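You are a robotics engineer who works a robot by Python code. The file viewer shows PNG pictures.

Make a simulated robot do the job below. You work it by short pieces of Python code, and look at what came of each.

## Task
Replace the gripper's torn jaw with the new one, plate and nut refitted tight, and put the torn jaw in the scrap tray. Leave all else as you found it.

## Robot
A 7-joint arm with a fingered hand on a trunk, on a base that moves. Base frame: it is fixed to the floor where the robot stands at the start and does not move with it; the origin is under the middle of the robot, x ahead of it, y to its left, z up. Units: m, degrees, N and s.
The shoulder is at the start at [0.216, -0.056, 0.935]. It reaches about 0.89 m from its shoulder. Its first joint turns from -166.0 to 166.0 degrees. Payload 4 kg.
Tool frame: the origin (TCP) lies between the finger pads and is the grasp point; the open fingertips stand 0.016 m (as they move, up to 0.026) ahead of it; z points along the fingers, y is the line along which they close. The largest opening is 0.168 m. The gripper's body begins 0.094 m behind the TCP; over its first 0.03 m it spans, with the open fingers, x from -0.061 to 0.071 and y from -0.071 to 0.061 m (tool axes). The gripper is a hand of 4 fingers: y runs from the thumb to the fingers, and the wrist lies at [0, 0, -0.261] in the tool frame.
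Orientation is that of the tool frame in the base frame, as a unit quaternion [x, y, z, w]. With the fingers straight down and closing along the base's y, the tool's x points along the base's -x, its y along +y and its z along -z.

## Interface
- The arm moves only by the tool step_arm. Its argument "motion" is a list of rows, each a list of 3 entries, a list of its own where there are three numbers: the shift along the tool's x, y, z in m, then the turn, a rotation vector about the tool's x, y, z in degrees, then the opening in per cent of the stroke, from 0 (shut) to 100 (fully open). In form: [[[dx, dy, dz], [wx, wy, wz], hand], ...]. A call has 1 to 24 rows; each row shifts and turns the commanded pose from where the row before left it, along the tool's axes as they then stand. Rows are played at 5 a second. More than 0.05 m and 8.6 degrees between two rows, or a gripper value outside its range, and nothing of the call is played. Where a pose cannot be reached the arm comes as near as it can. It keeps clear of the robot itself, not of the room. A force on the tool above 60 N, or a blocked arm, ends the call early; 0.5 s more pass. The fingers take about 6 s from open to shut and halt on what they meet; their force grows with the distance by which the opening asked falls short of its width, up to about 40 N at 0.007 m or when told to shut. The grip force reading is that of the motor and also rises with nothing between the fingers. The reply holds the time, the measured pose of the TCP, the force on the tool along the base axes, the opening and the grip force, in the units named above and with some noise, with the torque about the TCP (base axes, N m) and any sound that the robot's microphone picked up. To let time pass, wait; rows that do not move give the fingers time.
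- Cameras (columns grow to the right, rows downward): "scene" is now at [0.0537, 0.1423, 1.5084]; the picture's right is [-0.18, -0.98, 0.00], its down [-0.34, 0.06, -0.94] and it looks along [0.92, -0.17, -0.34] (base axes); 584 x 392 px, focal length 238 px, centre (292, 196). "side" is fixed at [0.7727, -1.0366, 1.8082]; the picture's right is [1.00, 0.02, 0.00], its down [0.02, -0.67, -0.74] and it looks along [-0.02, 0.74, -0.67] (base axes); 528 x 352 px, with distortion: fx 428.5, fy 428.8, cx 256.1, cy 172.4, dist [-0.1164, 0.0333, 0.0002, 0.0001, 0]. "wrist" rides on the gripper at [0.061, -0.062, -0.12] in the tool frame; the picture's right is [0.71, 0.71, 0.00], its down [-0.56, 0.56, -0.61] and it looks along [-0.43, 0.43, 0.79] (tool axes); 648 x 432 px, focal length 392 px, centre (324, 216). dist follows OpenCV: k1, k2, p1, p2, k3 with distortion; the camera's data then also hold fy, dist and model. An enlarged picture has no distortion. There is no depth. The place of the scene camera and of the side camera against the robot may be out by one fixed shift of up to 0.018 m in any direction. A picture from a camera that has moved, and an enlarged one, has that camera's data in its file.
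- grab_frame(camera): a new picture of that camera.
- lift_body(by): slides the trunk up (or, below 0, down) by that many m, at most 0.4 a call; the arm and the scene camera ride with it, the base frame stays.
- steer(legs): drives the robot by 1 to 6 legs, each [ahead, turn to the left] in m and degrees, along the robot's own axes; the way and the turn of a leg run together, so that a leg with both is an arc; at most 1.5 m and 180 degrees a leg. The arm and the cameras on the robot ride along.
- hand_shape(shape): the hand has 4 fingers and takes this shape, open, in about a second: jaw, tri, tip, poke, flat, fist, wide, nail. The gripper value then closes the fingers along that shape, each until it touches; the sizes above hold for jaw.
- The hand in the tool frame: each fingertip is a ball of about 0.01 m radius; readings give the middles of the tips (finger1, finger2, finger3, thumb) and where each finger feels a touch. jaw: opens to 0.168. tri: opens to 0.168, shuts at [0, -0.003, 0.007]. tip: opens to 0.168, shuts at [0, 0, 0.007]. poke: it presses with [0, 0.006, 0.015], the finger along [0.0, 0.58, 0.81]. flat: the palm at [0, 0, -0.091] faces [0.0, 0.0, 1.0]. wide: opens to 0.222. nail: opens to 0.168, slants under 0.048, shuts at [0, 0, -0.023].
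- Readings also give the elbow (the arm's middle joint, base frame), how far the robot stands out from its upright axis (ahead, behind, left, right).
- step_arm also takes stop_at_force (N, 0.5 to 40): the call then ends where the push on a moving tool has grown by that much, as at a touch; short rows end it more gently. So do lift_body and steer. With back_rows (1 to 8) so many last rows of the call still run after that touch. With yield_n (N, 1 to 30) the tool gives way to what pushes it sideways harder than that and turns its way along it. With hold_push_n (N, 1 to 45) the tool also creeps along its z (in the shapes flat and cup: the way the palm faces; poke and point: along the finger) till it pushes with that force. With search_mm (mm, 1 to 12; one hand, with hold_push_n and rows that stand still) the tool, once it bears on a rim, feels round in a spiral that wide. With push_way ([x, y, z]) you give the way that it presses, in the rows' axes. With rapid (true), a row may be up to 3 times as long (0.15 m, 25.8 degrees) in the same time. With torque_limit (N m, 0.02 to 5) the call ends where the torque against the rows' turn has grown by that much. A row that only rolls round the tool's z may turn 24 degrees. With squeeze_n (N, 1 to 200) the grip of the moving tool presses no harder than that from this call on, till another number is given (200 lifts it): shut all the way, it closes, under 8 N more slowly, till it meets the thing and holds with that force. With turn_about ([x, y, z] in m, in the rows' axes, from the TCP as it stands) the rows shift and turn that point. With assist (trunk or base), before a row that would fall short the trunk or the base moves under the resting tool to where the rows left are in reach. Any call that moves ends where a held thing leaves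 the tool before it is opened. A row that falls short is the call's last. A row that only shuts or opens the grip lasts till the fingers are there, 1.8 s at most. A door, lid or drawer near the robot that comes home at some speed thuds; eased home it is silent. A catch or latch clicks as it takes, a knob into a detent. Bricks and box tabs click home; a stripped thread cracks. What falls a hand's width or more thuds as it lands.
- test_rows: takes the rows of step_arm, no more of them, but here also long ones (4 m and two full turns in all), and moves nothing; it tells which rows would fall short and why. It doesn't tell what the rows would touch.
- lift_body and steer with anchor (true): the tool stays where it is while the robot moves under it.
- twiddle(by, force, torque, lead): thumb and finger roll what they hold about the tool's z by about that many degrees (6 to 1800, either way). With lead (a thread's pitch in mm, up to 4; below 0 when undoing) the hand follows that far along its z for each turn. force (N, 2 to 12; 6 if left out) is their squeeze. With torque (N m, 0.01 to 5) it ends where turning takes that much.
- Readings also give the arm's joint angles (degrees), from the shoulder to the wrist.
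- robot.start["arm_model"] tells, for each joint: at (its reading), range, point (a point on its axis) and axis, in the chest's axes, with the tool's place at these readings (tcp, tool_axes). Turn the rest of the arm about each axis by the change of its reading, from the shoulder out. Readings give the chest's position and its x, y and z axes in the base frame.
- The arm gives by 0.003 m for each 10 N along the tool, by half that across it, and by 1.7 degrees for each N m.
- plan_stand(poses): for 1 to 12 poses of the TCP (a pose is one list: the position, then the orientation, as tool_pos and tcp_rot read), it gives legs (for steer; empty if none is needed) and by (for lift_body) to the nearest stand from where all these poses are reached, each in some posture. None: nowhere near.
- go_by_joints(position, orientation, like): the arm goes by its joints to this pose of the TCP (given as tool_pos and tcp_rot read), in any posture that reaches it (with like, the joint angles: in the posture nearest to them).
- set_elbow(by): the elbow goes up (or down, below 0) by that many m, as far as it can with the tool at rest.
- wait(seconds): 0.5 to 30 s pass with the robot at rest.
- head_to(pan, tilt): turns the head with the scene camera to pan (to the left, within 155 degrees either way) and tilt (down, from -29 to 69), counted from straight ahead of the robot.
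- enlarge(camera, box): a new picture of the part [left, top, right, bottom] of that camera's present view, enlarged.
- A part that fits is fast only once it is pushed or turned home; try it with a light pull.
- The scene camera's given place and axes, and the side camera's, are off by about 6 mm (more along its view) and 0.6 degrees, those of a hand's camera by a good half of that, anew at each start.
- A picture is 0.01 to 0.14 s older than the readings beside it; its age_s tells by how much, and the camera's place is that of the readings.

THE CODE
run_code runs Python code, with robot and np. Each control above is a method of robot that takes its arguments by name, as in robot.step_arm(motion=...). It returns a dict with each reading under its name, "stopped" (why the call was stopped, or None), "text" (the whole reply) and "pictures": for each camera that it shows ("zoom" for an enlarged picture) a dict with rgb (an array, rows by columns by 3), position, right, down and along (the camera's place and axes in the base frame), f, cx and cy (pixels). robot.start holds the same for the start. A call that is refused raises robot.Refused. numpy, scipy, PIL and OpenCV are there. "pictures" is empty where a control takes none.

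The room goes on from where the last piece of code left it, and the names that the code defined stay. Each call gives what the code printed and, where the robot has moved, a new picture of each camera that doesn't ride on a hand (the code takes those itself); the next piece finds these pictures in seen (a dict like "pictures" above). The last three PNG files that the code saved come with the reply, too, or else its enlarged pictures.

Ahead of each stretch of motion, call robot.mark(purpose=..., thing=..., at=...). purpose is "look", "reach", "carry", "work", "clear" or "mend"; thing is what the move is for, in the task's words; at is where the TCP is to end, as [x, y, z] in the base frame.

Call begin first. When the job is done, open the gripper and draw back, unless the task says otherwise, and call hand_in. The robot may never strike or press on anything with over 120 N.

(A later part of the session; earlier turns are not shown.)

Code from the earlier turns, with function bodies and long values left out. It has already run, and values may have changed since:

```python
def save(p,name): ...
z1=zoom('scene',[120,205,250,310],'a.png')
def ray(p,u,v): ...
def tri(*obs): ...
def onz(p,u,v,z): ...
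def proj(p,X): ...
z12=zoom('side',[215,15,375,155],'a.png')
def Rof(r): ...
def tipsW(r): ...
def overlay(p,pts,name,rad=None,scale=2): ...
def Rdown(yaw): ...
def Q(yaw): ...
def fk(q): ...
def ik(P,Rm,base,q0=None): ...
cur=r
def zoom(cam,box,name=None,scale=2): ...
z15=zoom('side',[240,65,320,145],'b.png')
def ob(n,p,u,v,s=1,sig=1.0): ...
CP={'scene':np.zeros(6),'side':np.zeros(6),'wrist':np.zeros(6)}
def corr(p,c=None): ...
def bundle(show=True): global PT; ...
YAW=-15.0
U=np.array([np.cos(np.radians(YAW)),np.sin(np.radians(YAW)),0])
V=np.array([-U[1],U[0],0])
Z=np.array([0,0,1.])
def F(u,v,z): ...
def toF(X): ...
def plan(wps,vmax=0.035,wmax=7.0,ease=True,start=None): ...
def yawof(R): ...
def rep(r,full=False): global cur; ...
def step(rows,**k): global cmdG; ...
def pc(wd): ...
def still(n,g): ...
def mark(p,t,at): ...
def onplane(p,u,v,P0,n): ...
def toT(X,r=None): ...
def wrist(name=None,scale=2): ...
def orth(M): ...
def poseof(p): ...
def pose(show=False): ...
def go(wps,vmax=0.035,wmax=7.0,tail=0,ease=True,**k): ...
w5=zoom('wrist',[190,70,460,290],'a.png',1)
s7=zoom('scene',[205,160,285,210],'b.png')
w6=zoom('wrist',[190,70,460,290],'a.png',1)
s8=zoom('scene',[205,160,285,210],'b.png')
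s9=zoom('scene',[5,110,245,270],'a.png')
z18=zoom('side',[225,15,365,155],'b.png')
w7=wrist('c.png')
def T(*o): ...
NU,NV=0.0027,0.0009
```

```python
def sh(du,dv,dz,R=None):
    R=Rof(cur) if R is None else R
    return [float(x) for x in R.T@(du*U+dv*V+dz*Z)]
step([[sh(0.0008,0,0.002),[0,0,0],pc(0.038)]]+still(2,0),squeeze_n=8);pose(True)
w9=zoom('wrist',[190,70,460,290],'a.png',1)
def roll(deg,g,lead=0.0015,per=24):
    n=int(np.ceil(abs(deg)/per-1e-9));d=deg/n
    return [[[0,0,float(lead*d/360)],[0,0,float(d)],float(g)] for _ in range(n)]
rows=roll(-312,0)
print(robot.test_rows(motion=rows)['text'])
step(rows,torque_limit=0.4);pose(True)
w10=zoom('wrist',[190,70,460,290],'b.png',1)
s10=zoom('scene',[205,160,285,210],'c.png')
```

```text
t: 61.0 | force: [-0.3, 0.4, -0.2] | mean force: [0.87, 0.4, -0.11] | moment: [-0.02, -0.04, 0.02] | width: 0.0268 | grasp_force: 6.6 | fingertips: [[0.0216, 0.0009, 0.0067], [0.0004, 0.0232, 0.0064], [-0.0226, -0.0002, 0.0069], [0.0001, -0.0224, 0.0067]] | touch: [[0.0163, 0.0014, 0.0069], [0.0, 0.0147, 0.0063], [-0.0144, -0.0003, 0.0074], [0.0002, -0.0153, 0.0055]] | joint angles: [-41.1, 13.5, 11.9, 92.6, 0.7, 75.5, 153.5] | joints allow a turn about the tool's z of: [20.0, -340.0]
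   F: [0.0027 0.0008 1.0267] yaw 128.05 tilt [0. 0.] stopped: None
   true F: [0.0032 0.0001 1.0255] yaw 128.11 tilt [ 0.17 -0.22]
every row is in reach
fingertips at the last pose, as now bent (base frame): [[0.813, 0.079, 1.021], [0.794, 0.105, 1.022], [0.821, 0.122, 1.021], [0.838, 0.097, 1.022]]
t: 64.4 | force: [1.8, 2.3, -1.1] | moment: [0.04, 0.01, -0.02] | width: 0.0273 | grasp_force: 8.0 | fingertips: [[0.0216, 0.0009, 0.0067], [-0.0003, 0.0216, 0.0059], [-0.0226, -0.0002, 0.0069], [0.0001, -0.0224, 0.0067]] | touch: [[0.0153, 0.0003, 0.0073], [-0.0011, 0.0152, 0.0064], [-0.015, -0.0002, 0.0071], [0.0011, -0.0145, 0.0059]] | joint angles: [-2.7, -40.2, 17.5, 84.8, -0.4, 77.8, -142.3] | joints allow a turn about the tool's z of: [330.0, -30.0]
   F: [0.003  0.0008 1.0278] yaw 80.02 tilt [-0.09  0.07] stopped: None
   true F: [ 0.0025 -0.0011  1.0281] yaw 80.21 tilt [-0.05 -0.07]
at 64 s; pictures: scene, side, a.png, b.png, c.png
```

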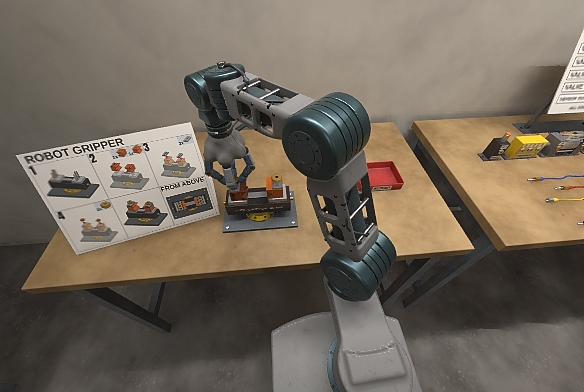

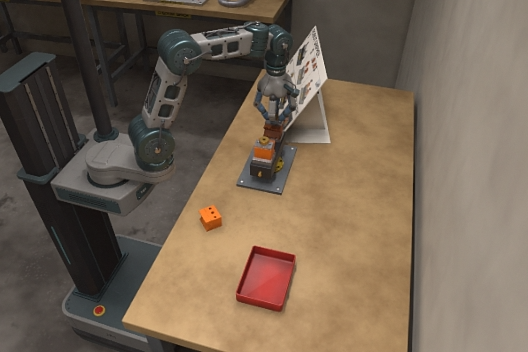

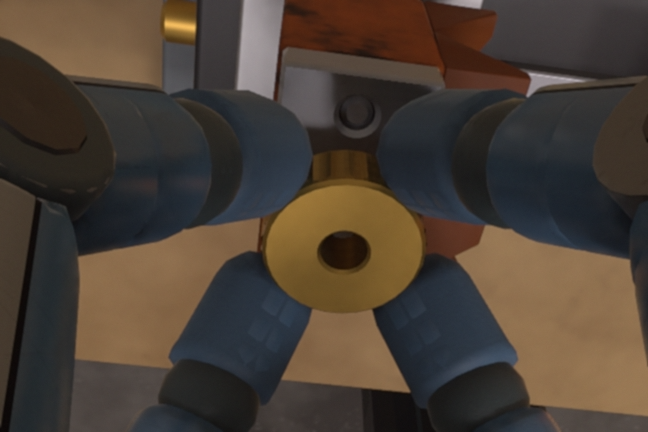

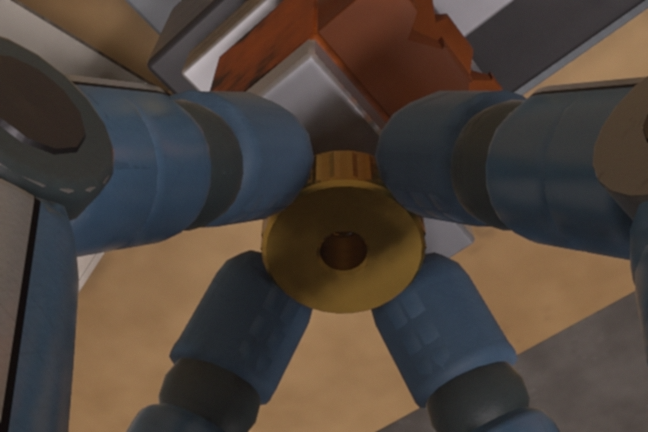

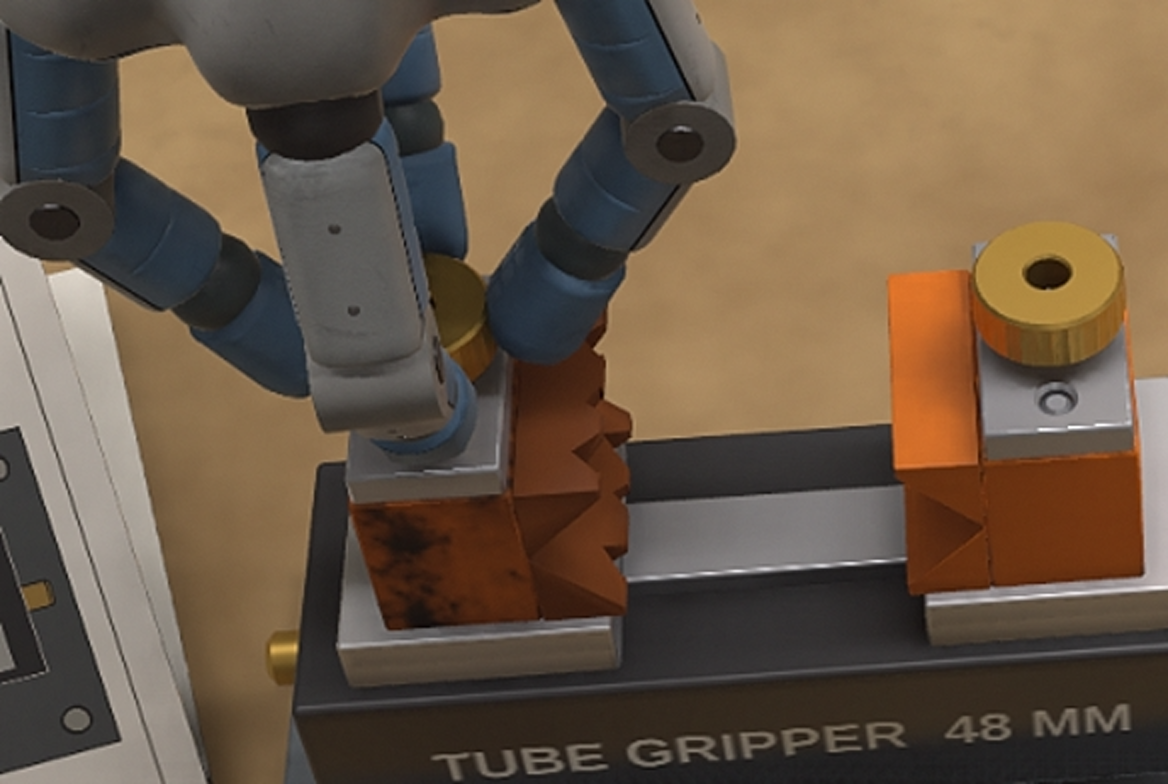

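```python
undone=25+360+312
r=step([[sh(0.0002,0.0003,0.001),[0,0,0],0]]+still(3,0));pose(True)
w11=zoom('wrist',[190,70,460,290],'a.png',1)
```

```text
t: 65.3 | force: [-0.7, 0.2, -2.4] | mean force: [-0.83, 0.95, -2.79] | moment: [0.0, -0.05, -0.01] | width: 0.0265 | grasp_force: 8.6 | fingertips: [[0.0216, 0.0009, 0.0067], [-0.0003, 0.0216, 0.0059], [-0.0226, -0.0002, 0.0069], [0.0001, -0.0224, 0.0067]] | touch: [[0.0154, 0.0013, 0.0069], [-0.0019, 0.0147, 0.006], [-0.0152, 0.0002, 0.0071], [0.0001, -0.0151, 0.0052]] | joint angles: [-2.8, -40.1, 17.5, 84.7, -0.3, 77.9, -142.2] | joints allow a turn about the tool's z of: [330.0, -30.0]
   F: [0.003  0.0009 1.0281] yaw 79.86 tilt [-0.13 -0.19] stopped: None
   true F: [ 0.0025 -0.0009  1.0284] yaw 80.06 tilt [-0.06 -0.1 ]
at 65 s; pictures: scene, side, a.png
```

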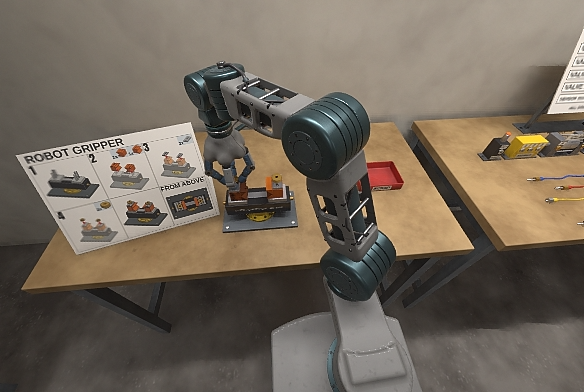

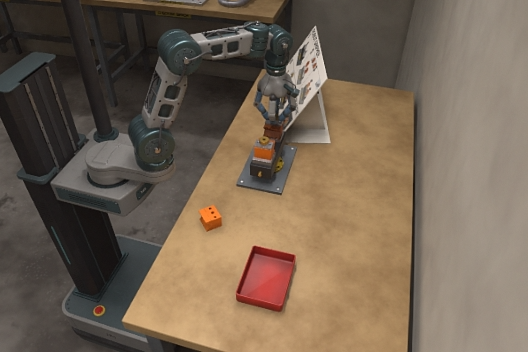

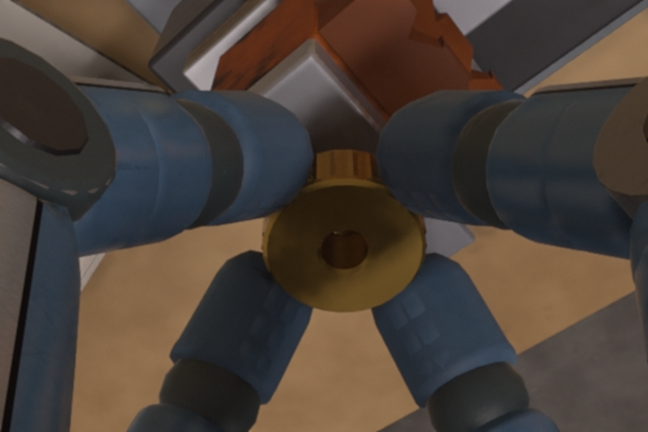

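```python
def undo_stroke(deg=312):
    global undone
    g=pc(0.037)
    rows=still(1,g)+roll(deg,g,lead=0.001*360/deg)+still(2,0)
    step(rows)
    rows=roll(-deg,0,lead=0.0015+0.001*360/deg)+still(3,0)
    r=step(rows,torque_limit=0.4);pose(True);undone+=deg
    return r
r=undo_stroke()
w12=zoom('wrist',[190,70,460,290],'a.png',1)
z20=zoom('side',[240,85,310,145],'b.png',1)
```

```text
t: 70.5 | force: [0.2, -0.5, -0.1] | mean force: [-0.29, -0.17, 0.26] | moment: [-0.01, -0.01, 0.02] | width: 0.0251 | grasp_force: 8.1 | fingertips: [[0.0216, 0.0009, 0.0067], [-0.0004, 0.0215, 0.0073], [-0.0204, 0.0, 0.0079], [0.0001, -0.0224, 0.0067]] | touch: [[0.0156, 0.0005, 0.0072], [-0.0008, 0.0146, 0.0062], [-0.0144, -0.0009, 0.0068], [0.0013, -0.0146, 0.0064]] | joint angles: [-41.4, 14.2, 11.8, 92.4, -0.2, 75.9, 153.9] | joints allow a turn about the tool's z of: [20.0, -340.0]
   F: [0.0024 0.0009 1.0283] yaw 127.95 tilt [-0.13 -0.09] stopped: None
t: 73.8 | force: [0.5, 2.4, -2.3] | mean force: [0.16, 2.07, -1.9] | moment: [0.02, 0.03, -0.04] | width: 0.0253 | grasp_force: 7.5 | fingertips: [[0.0216, 0.0009, 0.0067], [-0.0002, 0.0224, 0.0063], [-0.0222, -0.0001, 0.0068], [0.0001, -0.0224, 0.0067]] | touch: [[0.0157, -0.0002, 0.0072], [-0.0003, 0.0157, 0.0055], [-0.0154, -0.0002, 0.0074], [-0.0004, -0.0147, 0.0065]] | joint angles: [-3.2, -40.0, 17.3, 84.7, 1.0, 78.2, -143.3] | joints allow a turn about the tool's z of: [330.0, -30.0]
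   F: [0.003  0.0008 1.0288] yaw 80.18 tilt [-0.1  -0.35] stopped: None
   true F: [0.0016 0.     1.03  ] yaw 80.29 tilt [ 0.04 -0.32]
at 74 s; pictures: scene, side, a.png, b.png
```

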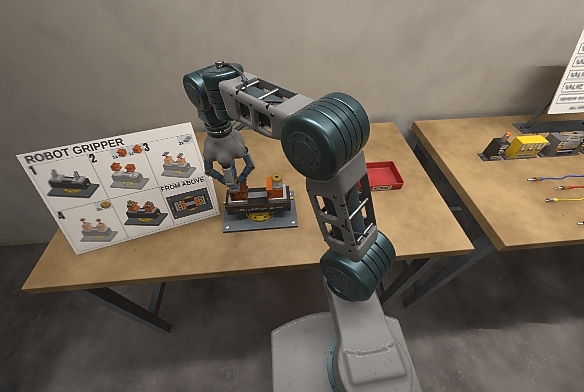

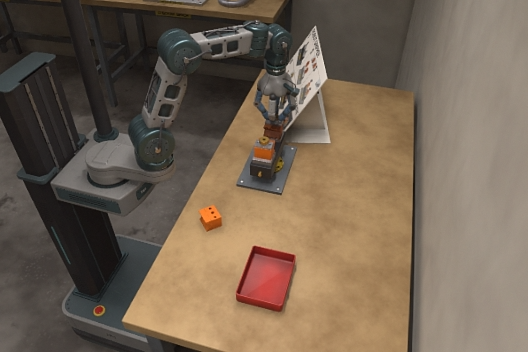

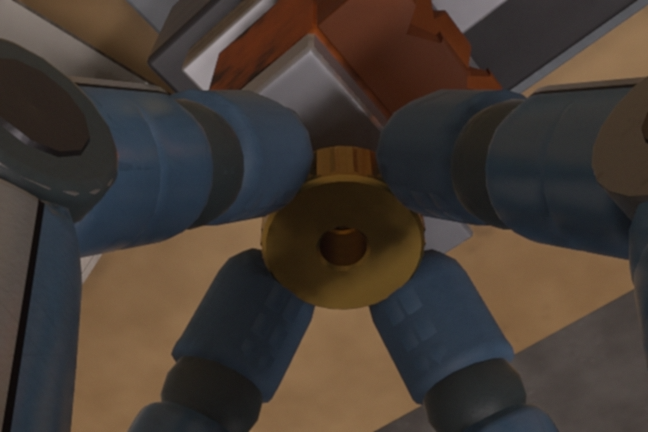

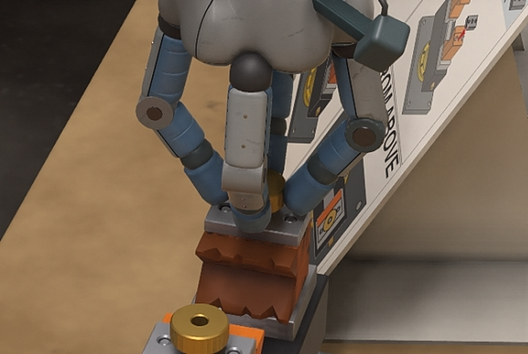

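```python
def undo_stroke(deg=312,down=0.001):
    global undone
    g=pc(0.037)
    rows=still(1,g)+roll(deg,g,lead=down*360/deg)+still(2,0)
    step(rows,squeeze_n=10)
    zoom('wrist',[190,70,460,290],'c.png',1)
    rows=roll(-deg,0,lead=0.00125+0.001*360/deg)+still(3,0)
    r=step(rows,torque_limit=0.4);pose(True);undone+=deg
    return r
r=undo_stroke(down=0.0018)
w13=zoom('wrist',[190,70,460,290],'a.png',1)
s11=zoom('scene',[205,160,285,210],'b.png')
```

```text
t: 78.8 | force: [0.6, 0.2, -0.1] | mean force: [0.42, -0.45, 0.14] | moment: [-0.02, 0.01, 0.05] | width: 0.0249 | grasp_force: 10.2 | fingertips: [[0.0216, 0.0009, 0.0067], [-0.0004, 0.0212, 0.0068], [-0.0215, -0.0001, 0.0062], [0.0001, -0.0224, 0.0067]] | touch: [[0.0144, 0.0005, 0.0061], [0.0002, 0.0136, 0.0071], [-0.0149, -0.0008, 0.0071], [-0.0003, -0.015, 0.0061]] | joint angles: [-41.7, 14.7, 11.7, 92.5, -0.3, 75.7, 154.1] | joints allow a turn about the tool's z of: [20.0, -340.0]
   F: [0.0015 0.001  1.0286] yaw 127.69 tilt [0.02 0.11] stopped: None
t: 82.1 | force: [-0.4, -0.7, -3.0] | mean force: [0.45, -0.2, -3.99] | moment: [-0.01, 0.03, -0.01] | width: 0.0248 | grasp_force: 10.4 | fingertips: [[0.0216, 0.0009, 0.0067], [-0.0004, 0.0212, 0.0068], [-0.0215, -0.0001, 0.0062], [0.0001, -0.0224, 0.0067]] | touch: [[0.0147, 0.0003, 0.0074], [-0.0006, 0.0142, 0.0061], [-0.0143, -0.0005, 0.0066], [0.0002, -0.015, 0.0063]] | joint angles: [-3.4, -39.5, 17.3, 84.7, 0.0, 78.3, -142.2] | joints allow a turn about the tool's z of: [330.0, -30.0]
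   F: [0.0028 0.0013 1.0295] yaw 79.70 tilt [-0.23 -0.12] stopped: None
   true F: [0.0026 0.0004 1.0305] yaw 79.69 tilt [-0.18 -0.14]
at 82 s; pictures: scene, side, c.png, a.png, b.png
```

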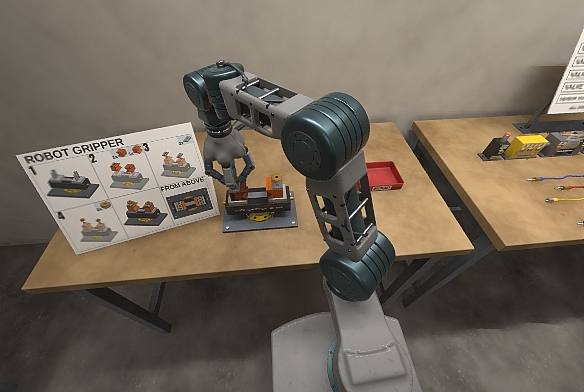

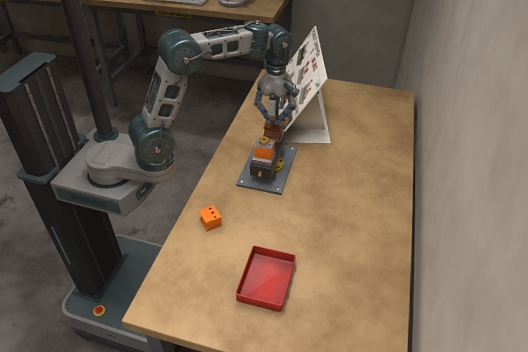

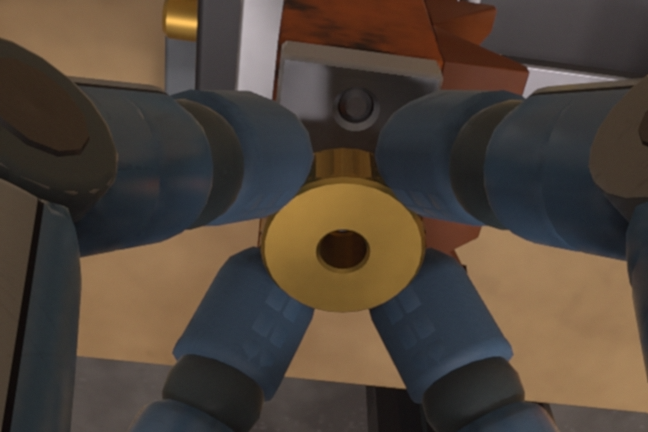

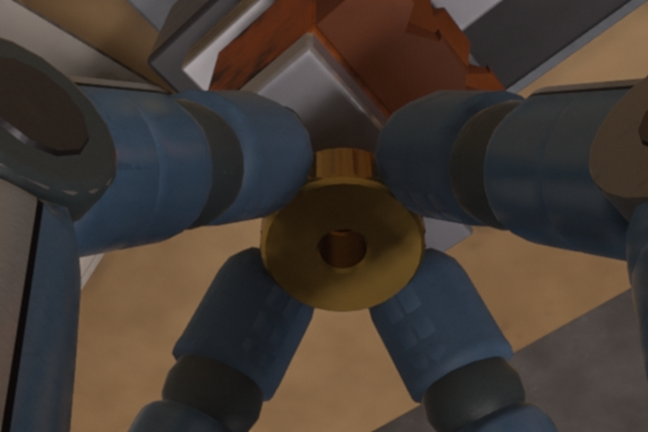

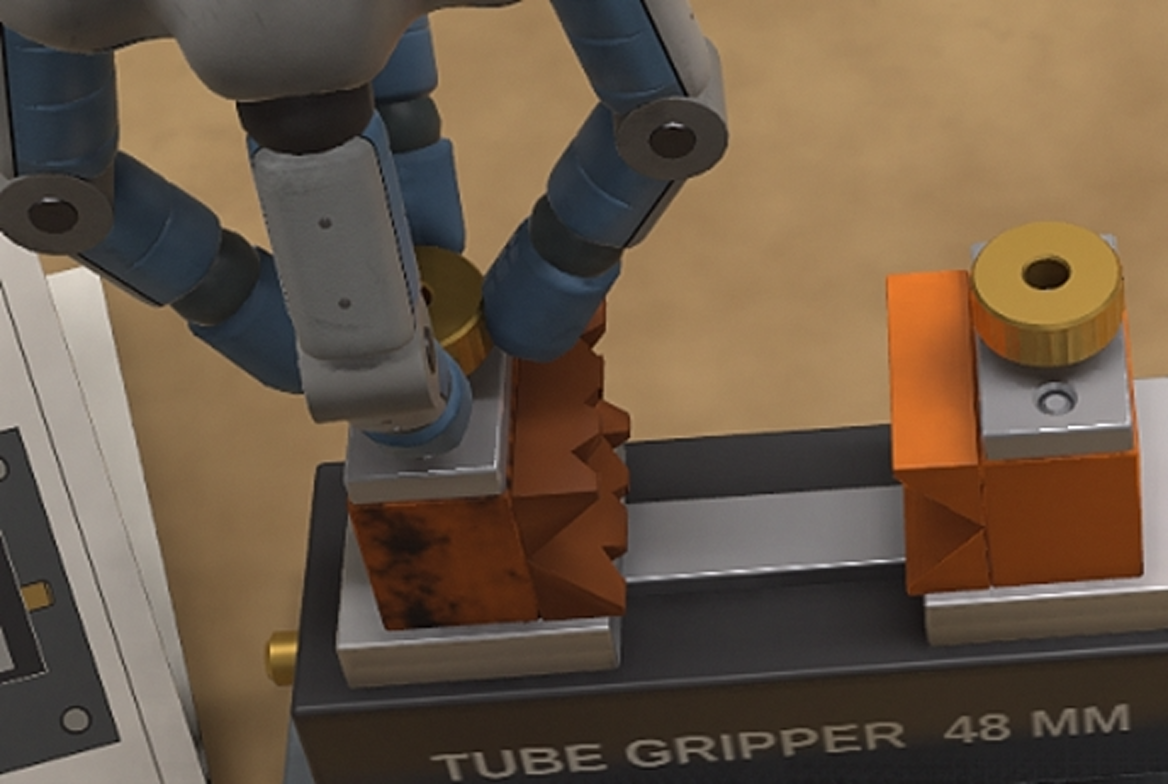

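```python
r=undo_stroke(down=0.0012)
w14=zoom('wrist',[190,70,460,290],'a.png',1)
s12=zoom('scene',[205,160,285,210],'b.png',1)
```

```text
t: 87.4 | force: [-0.4, 0.6, -1.1] | mean force: [0.26, 0.44, 0.03] | moment: [0.0, 0.0, -0.02] | width: 0.0269 | grasp_force: 8.1 | fingertips: [[0.0232, -0.0005, 0.0059], [-0.0002, 0.0222, 0.0057], [-0.0215, -0.0001, 0.0062], [0.0001, -0.0224, 0.0067]] | touch: [[0.0162, 0.0003, 0.0065], [0.0006, 0.0148, 0.0059], [-0.0135, 0.0001, 0.0064], [0.0001, -0.0157, 0.0059]] | joint angles: [-41.9, 15.0, 11.8, 92.0, -0.7, 76.3, 154.2] | joints allow a turn about the tool's z of: [20.0, -340.0]
   F: [0.0026 0.0009 1.0292] yaw 127.95 tilt [-0.2   0.16] stopped: None
t: 90.8 | force: [-2.7, 3.2, -2.6] | mean force: [-1.72, 2.68, -2.46] | moment: [0.0, 0.04, -0.02] | width: 0.0263 | grasp_force: 10.2 | fingertips: [[0.0219, 0.0001, 0.0069], [-0.0002, 0.0222, 0.0057], [-0.0215, -0.0001, 0.0062], [0.0001, -0.0224, 0.0067]] | touch: [[0.0145, -0.0002, 0.0058], [0.0002, 0.0147, 0.0059], [-0.0137, -0.0005, 0.0069], [0.0006, -0.0159, 0.0066]] | joint angles: [-3.5, -39.2, 17.4, 84.2, -0.3, 78.7, -142.6] | joints allow a turn about the tool's z of: [330.0, -30.0]
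   F: [0.0027 0.0004 1.0309] yaw 80.18 tilt [-0.23 -0.12] stopped: None
   true F: [0.003  0.0014 1.0314] yaw 80.34 tilt [-0.1  -0.13]
at 91 s; pictures: scene, side, c.png, a.png, b.png
```

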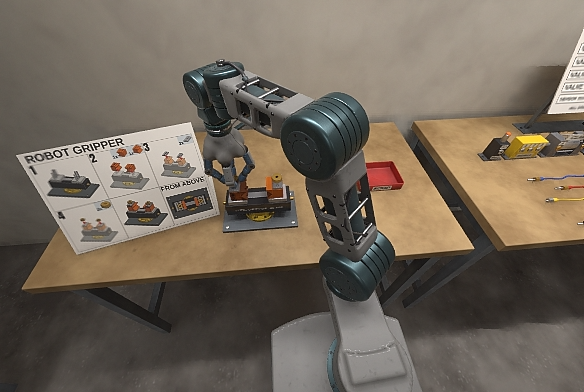

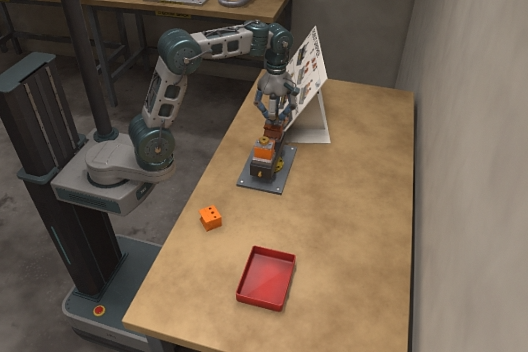

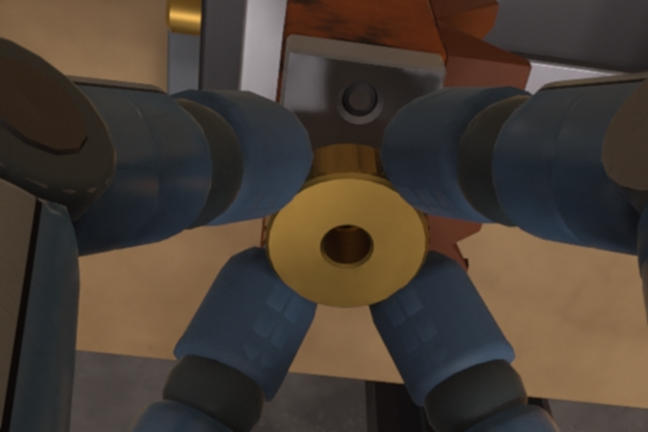

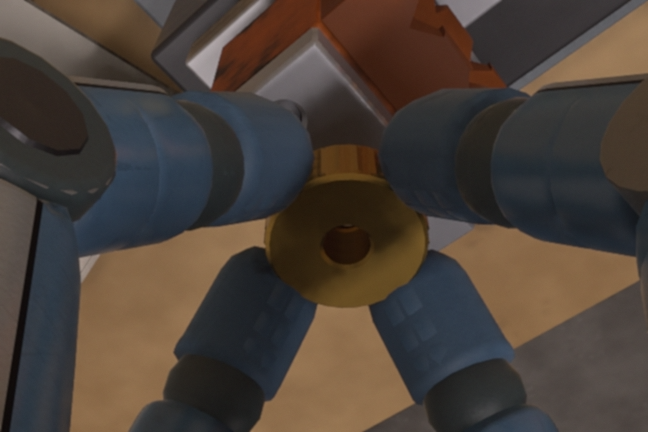

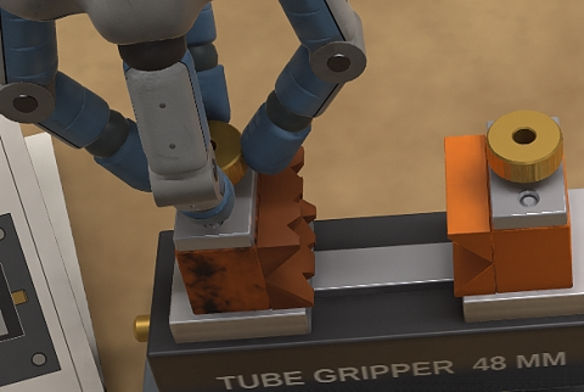

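```python
def undo_stroke(deg=312,down=0.001,side=0.0):
    global undone
    g=pc(0.037)
    rows=still(1,g)+roll(deg,g,lead=down*360/deg)
    rows[-1][0][0]+=side*0.71;rows[-1][0][1]+=side*0.71
    rows+=still(2,0)
    step(rows,squeeze_n=10)
    zoom('wrist',[190,70,460,290],'c.png',1)
    rows=roll(-deg,0,lead=0.00125+0.001*360/deg)+still(3,0)
    r=step(rows,torque_limit=0.4);pose(True);undone+=deg
    return r
r=undo_stroke(down=0.0018,side=0.0005)
w15=zoom('wrist',[190,70,460,290],'a.png',1)
s13=zoom('scene',[205,160,285,210],'b.png',1)
```

```text
t: 97.0 | force: [-1.3, 0.2, 0.4] | mean force: [-0.8, -0.34, 0.09] | moment: [0.01, -0.02, -0.01] | width: 0.0287 | grasp_force: 8.2 | fingertips: [[0.0231, 0.0004, 0.0063], [-0.0002, 0.0222, 0.0057], [-0.0214, 0.0, 0.0056], [0.0001, -0.0224, 0.0067]] | touch: [[0.0149, -0.0013, 0.0056], [0.0007, 0.0139, 0.006], [-0.0139, 0.0012, 0.0065], [-0.0011, -0.0157, 0.0059]] | joint angles: [-42.3, 15.7, 11.8, 91.6, -0.6, 76.6, 154.0] | joints allow a turn about the tool's z of: [20.0, -340.0]
   F: [0.0027 0.0004 1.0322] yaw 127.69 tilt [0.02 0.11] stopped: None
t: 100.5 | force: [-1.0, 0.4, -0.9] | mean force: [-0.03, 0.45, -0.61] | moment: [0.02, 0.04, 0.02] | width: 0.0296 | grasp_force: 10.5 | fingertips: [[0.0224, -0.0002, 0.0061], [-0.0003, 0.0209, 0.0065], [-0.0214, 0.0, 0.0056], [0.0005, -0.0215, 0.0048]] | touch: [[0.0147, 0.0005, 0.0063], [-0.0003, 0.0143, 0.0058], [-0.0143, 0.0, 0.0057], [0.0004, -0.0151, 0.0051]] | joint angles: [-3.7, -38.8, 16.6, 84.6, -0.4, 78.7, -142.2] | joints allow a turn about the tool's z of: [330.0, -30.0]
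   F: [ 0.0021 -0.0008  1.0347] yaw 79.77 tilt [0.07 0.09] stopped: None
   true F: [ 0.0032 -0.0004  1.0347] yaw 79.89 tilt [0.14 0.  ]
at 100 s; pictures: scene, side, c.png, a.png, b.png
```

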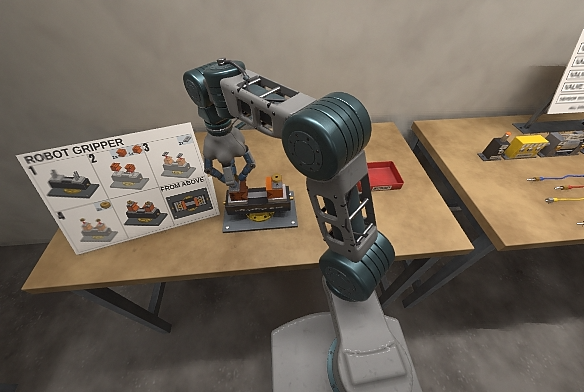

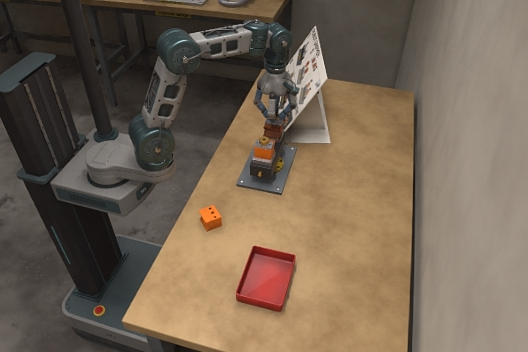

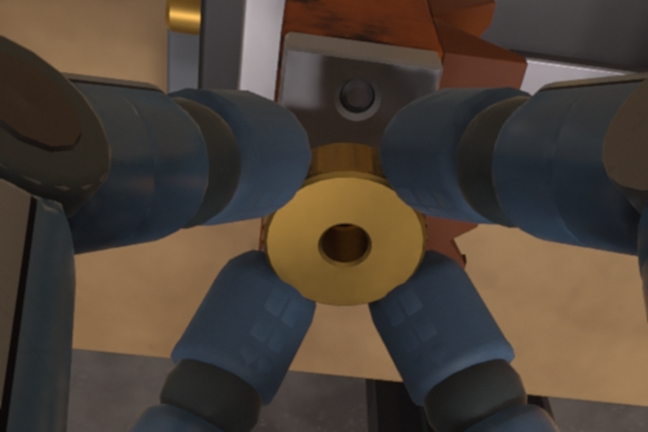

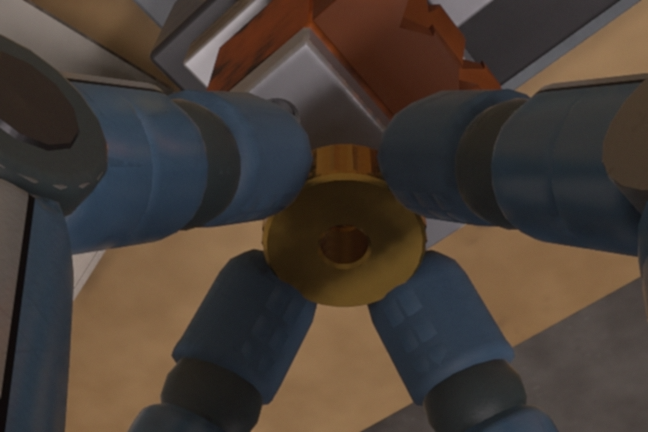

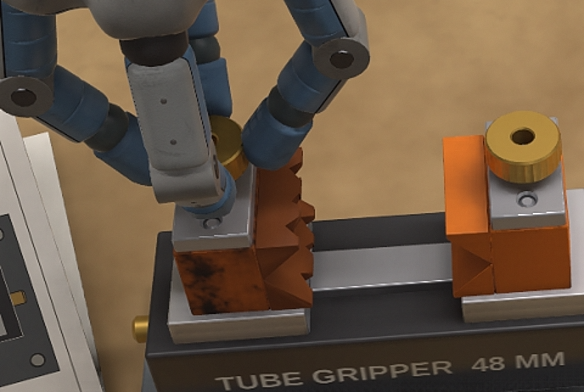

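```python
NUT_SPOT=(0.07,-0.285)
mark('carry','nut',F(*NUT_SPOT,0.88))
r=step([[sh(0,0,0.005),[0,0,0],0]]*2,stop_at_force=4)
assert r['stopped'] is None
s14=zoom('scene',[205,160,285,210],'b.png',1)
go([(F(NU,NV-0.01,1.075),Rdown(72),0),(F(0.05,-0.20,1.075),Rdown(20),0),(F(NUT_SPOT[0],-0.275,1.02),Rdown(0),0),(F(*NUT_SPOT,0.93),Rdown(YAW),0),(F(*NUT_SPOT,0.892),Rdown(YAW),0)],vmax=0.035,wmax=8)
w16=wrist('a.png',1)
s15=zoom('scene',[215,165,275,210],'c.png')
```

```text
t: 101.3 | force: [0.7, -0.3, -1.1] | moment: [0.02, -0.02, -0.03] | width: 0.0296 | grasp_force: 10.4 | fingertips: [[0.0224, -0.0002, 0.0061], [-0.0003, 0.0209, 0.0065], [-0.0214, 0.0, 0.0056], [0.0005, -0.0215, 0.0048]] | touch: [[0.016, 0.0, 0.0063], [0.0004, 0.0141, 0.0051], [-0.0141, 0.0005, 0.0061], [0.0003, -0.0155, 0.0052]] | joint angles: [-4.2, -38.1, 16.6, 82.7, -0.4, 80.6, -142.3] | joints allow a turn about the tool's z of: [330.0, -30.0]
   F: [0.0045 0.0006 1.0444] yaw 79.77 tilt [0.07 0.09] stopped: None
t: 104.8 | force: [-0.2, -0.3, -0.1] | moment: [-0.03, 0.01, 0.07] | width: 0.0281 | grasp_force: 9.9 | fingertips: [[0.0224, -0.0002, 0.0061], [-0.0003, 0.0209, 0.0065], [-0.0214, 0.0, 0.0056], [-0.0002, -0.0215, 0.0055]] | touch: [[0.0152, -0.0002, 0.0053], [-0.0002, 0.0142, 0.0055], [-0.0136, 0.0007, 0.0061], [-0.0002, -0.0151, 0.006]] | joint angles: [13.4, -18.7, 20.2, 109.7, 0.1, 50.2, -85.3] | joints allow a turn about the tool's z of: [270.0, -90.0]
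   F: [ 0.0675 -0.2865  0.8921] yaw -14.93 tilt [-0.1  -0.13] stopped: None
   true F: [ 0.0683 -0.2853  0.892 ] yaw -14.81 tilt [-0.   -0.09]
at 105 s; pictures: scene, side, b.png, a.png, c.png
```

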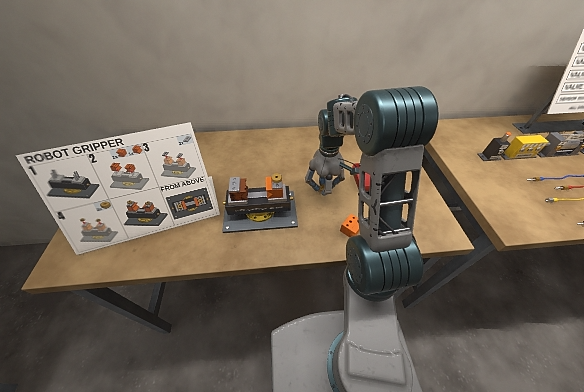

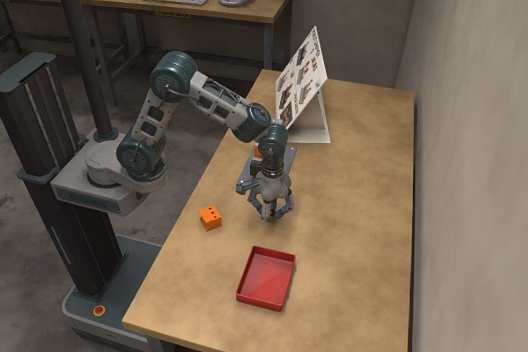

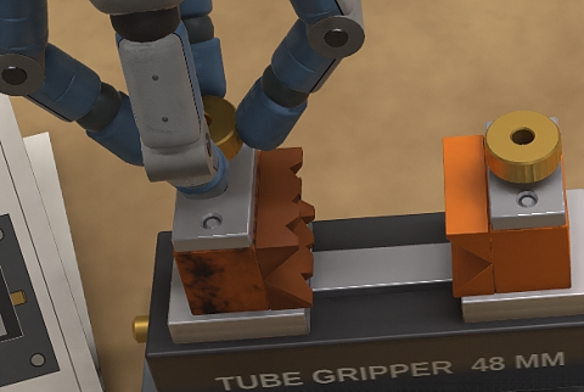

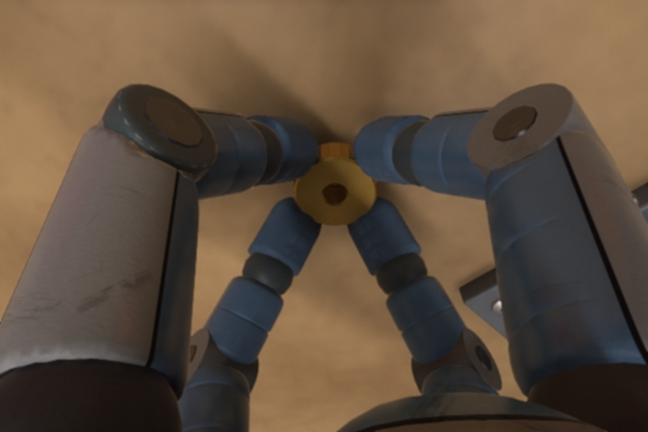

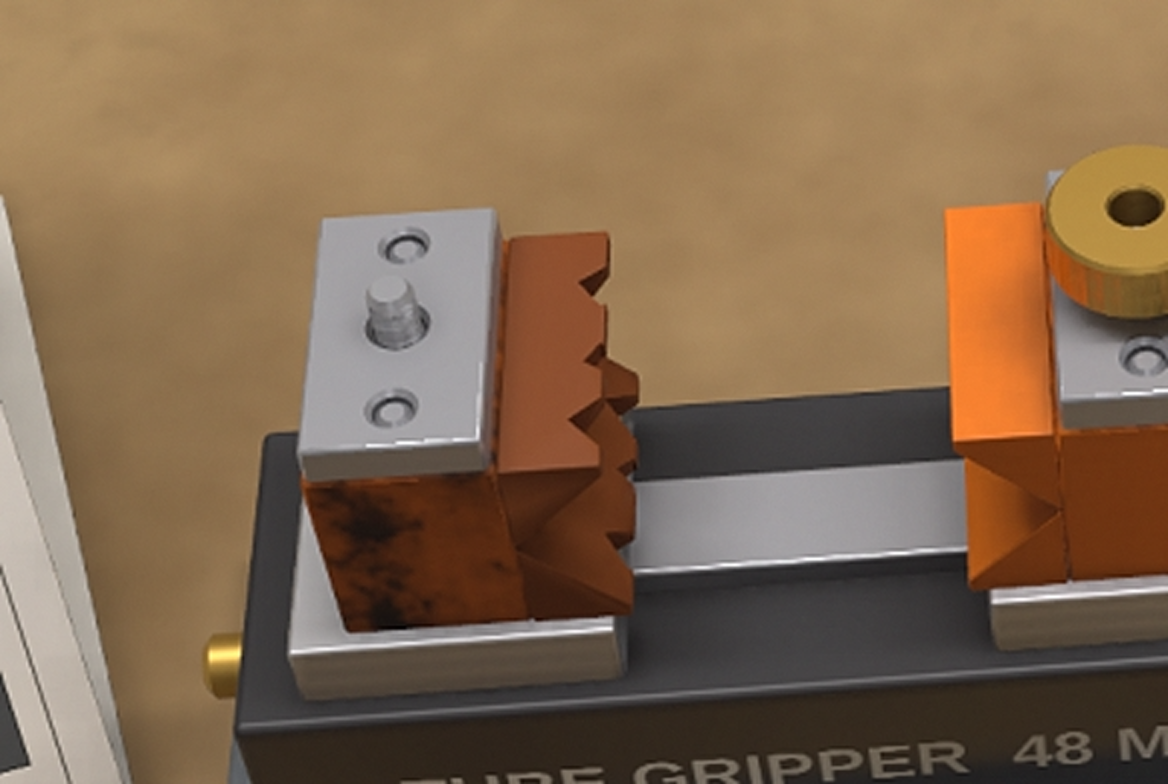

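```python
r=step([[[0,0,0.004],[0,0,0],0]]*2+[[[0,0,0.0012],[0,0,0],0]]*10,stop_at_force=2.5);pose(True)
w17=zoom('wrist',[190,70,460,290],'a.png',1)
z21=zoom('side',[240,185,306,229],'b.png',1)
```

```text
t: 107.1 | force: [-0.1, -0.4, 1.3] | moment: [-0.01, 0.03, -0.03] | width: 0.0283 | grasp_force: 10.0 | fingertips: [[0.0224, -0.0002, 0.0061], [-0.0003, 0.0209, 0.0065], [-0.0214, 0.0, 0.0056], [-0.0002, -0.0215, 0.0055]] | touch: [[0.0151, -0.0006, 0.006], [-0.0005, 0.0149, 0.0064], [-0.0141, 0.0001, 0.0057], [0.0005, -0.0147, 0.0064]] | joint angles: [13.3, -18.7, 22.1, 109.9, 0.2, 48.1, -85.4] | joints allow a turn about the tool's z of: [270.0, -90.0] | stopped in row 9: the force on the tool changed by as much as was asked; the commanded pose now lies on the row's line, as far along as the tool got
   F: [ 0.0702 -0.287   0.8792] yaw -14.93 tilt [-0.1  -0.13] stopped: stopped in row 9: the force on the tool changed by as much as was asked; the commanded pose now lies on the row's line, as far along as the tool got
   true F: [ 0.0706 -0.2858  0.8793] yaw -14.80 tilt [-0.04 -0.25]
at 107 s; pictures: scene, side, a.png, b.png
```

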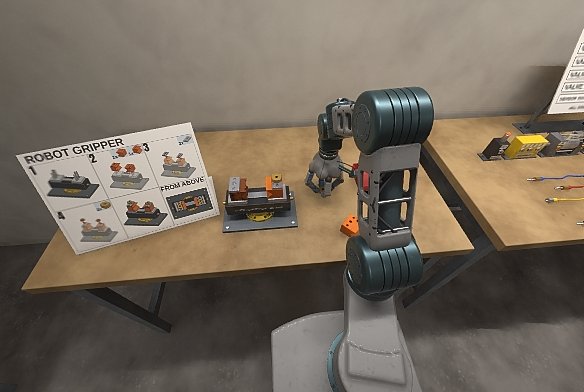

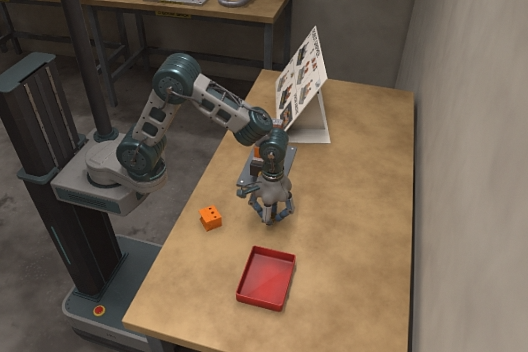

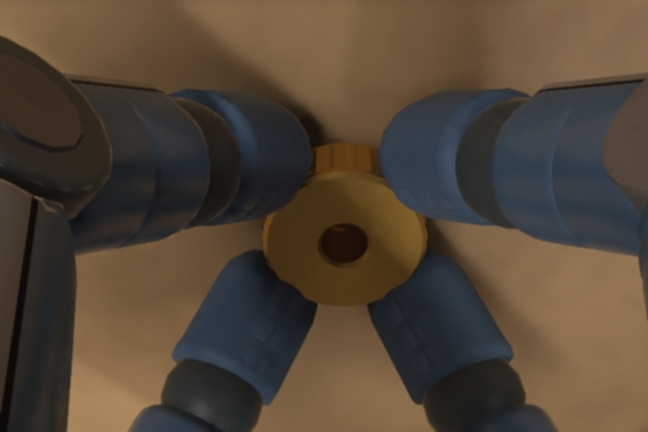

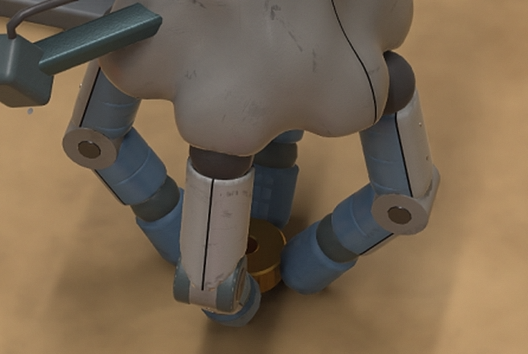

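```python
NUT_AT=(0.0704,-0.2864,0.8792)
for uv in [(303,452),(303,476),(487,442),(489,468)]: print(toF(onplane(s15,uv[0]/2,uv[1]/2,F(-0.0242,0,0),U)))
for uv in [(305,484),(346,631),(497,474),(528,620),(596,469),(629,614)]: print('jaw',toF(onplane(s15,uv[0]/2,uv[1]/2,F(-0.0243,0,0),U)))
print('stud',toF(onplane(s15,390/2,289/2,F(NU,0,0),U)))
mark('clear','nut',F(0.07,-0.286,0.93))
step(still(1,pc(0.042)))
w18=zoom('wrist',[190,70,460,290],'c.png',1)
mark('reach','plate',F(NU,NV,1.018))
g=pc(0.064)
go([(F(0.07,-0.286,0.91),Rdown(YAW),pc(0.042)),(F(0.06,-0.275,1.02),Rdown(YAW),g),(F(0.045,-0.21,1.068),Rdown(YAW),g),(F(NU,-0.03,1.065),Rdown(YAW),g),(F(NU,NV,1.045),Rdown(YAW),g),(F(NU,NV,1.032),Rdown(YAW),g)],vmax=0.035,tail=2)
w19=zoom('wrist',[190,40,490,260],'a.png')
s16=zoom('scene',[205,160,285,210],'b.png')
```

```text
[-0.0242  0.0147  1.0049]
[-0.0242  0.0158  0.9989]
[-0.0242 -0.015   1.0042]
[-0.0242 -0.0142  0.9978]
jaw [-0.0243  0.0159  0.997 ]
jaw [-0.0243  0.0165  0.9581]
jaw [-0.0243 -0.0153  0.9963]
jaw [-0.0243 -0.0144  0.9576]
jaw [-0.0243 -0.0315  0.9958]
jaw [-0.0243 -0.0316  0.9573]
stud [0.0027 0.0006 1.0137]
t: 108.1 | force: [-0.6, -1.3, 0.1] | mean force: [-0.07, -0.12, 0.52] | moment: [0.0, 0.02, 0.02] | width: 0.0432 | grasp_force: 0.0 | fingertips: [[0.0297, -0.0001, 0.0062], [0.0004, 0.0302, 0.0072], [-0.0296, -0.0005, 0.0056], [-0.0002, -0.0303, 0.0063]] | joint angles: [13.3, -18.7, 22.1, 109.9, 0.1, 48.1, -85.3] | joints allow a turn about the tool's z of: [270.0, -90.0]
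   F: [ 0.0702 -0.287   0.879 ] yaw -14.93 tilt [-0.1  -0.13] stopped: None
t: 111.7 | force: [-0.8, 0.5, -0.6] | mean force: [0.02, 0.38, -0.41] | moment: [-0.01, -0.02, -0.01] | width: 0.0654 | grasp_force: 0.0 | fingertips: [[0.0411, 0.0008, 0.0069], [-0.0004, 0.0407, 0.007], [-0.0417, 0.0007, 0.0063], [-0.0002, -0.0416, 0.0058]] | joint angles: [-14.9, -24.1, 13.4, 89.4, 0.2, 77.3, -51.8] | joints allow a turn about the tool's z of: [240.0, -200.0]
   F: [0.0021 0.0019 1.0329] yaw -14.93 tilt [-0.1  -0.13] stopped: None
   true F: [0.0011 0.0012 1.0324] yaw -14.82 tilt [-0.11 -0.2 ]
at 112 s; pictures: scene, side, c.png, a.png, b.png
```

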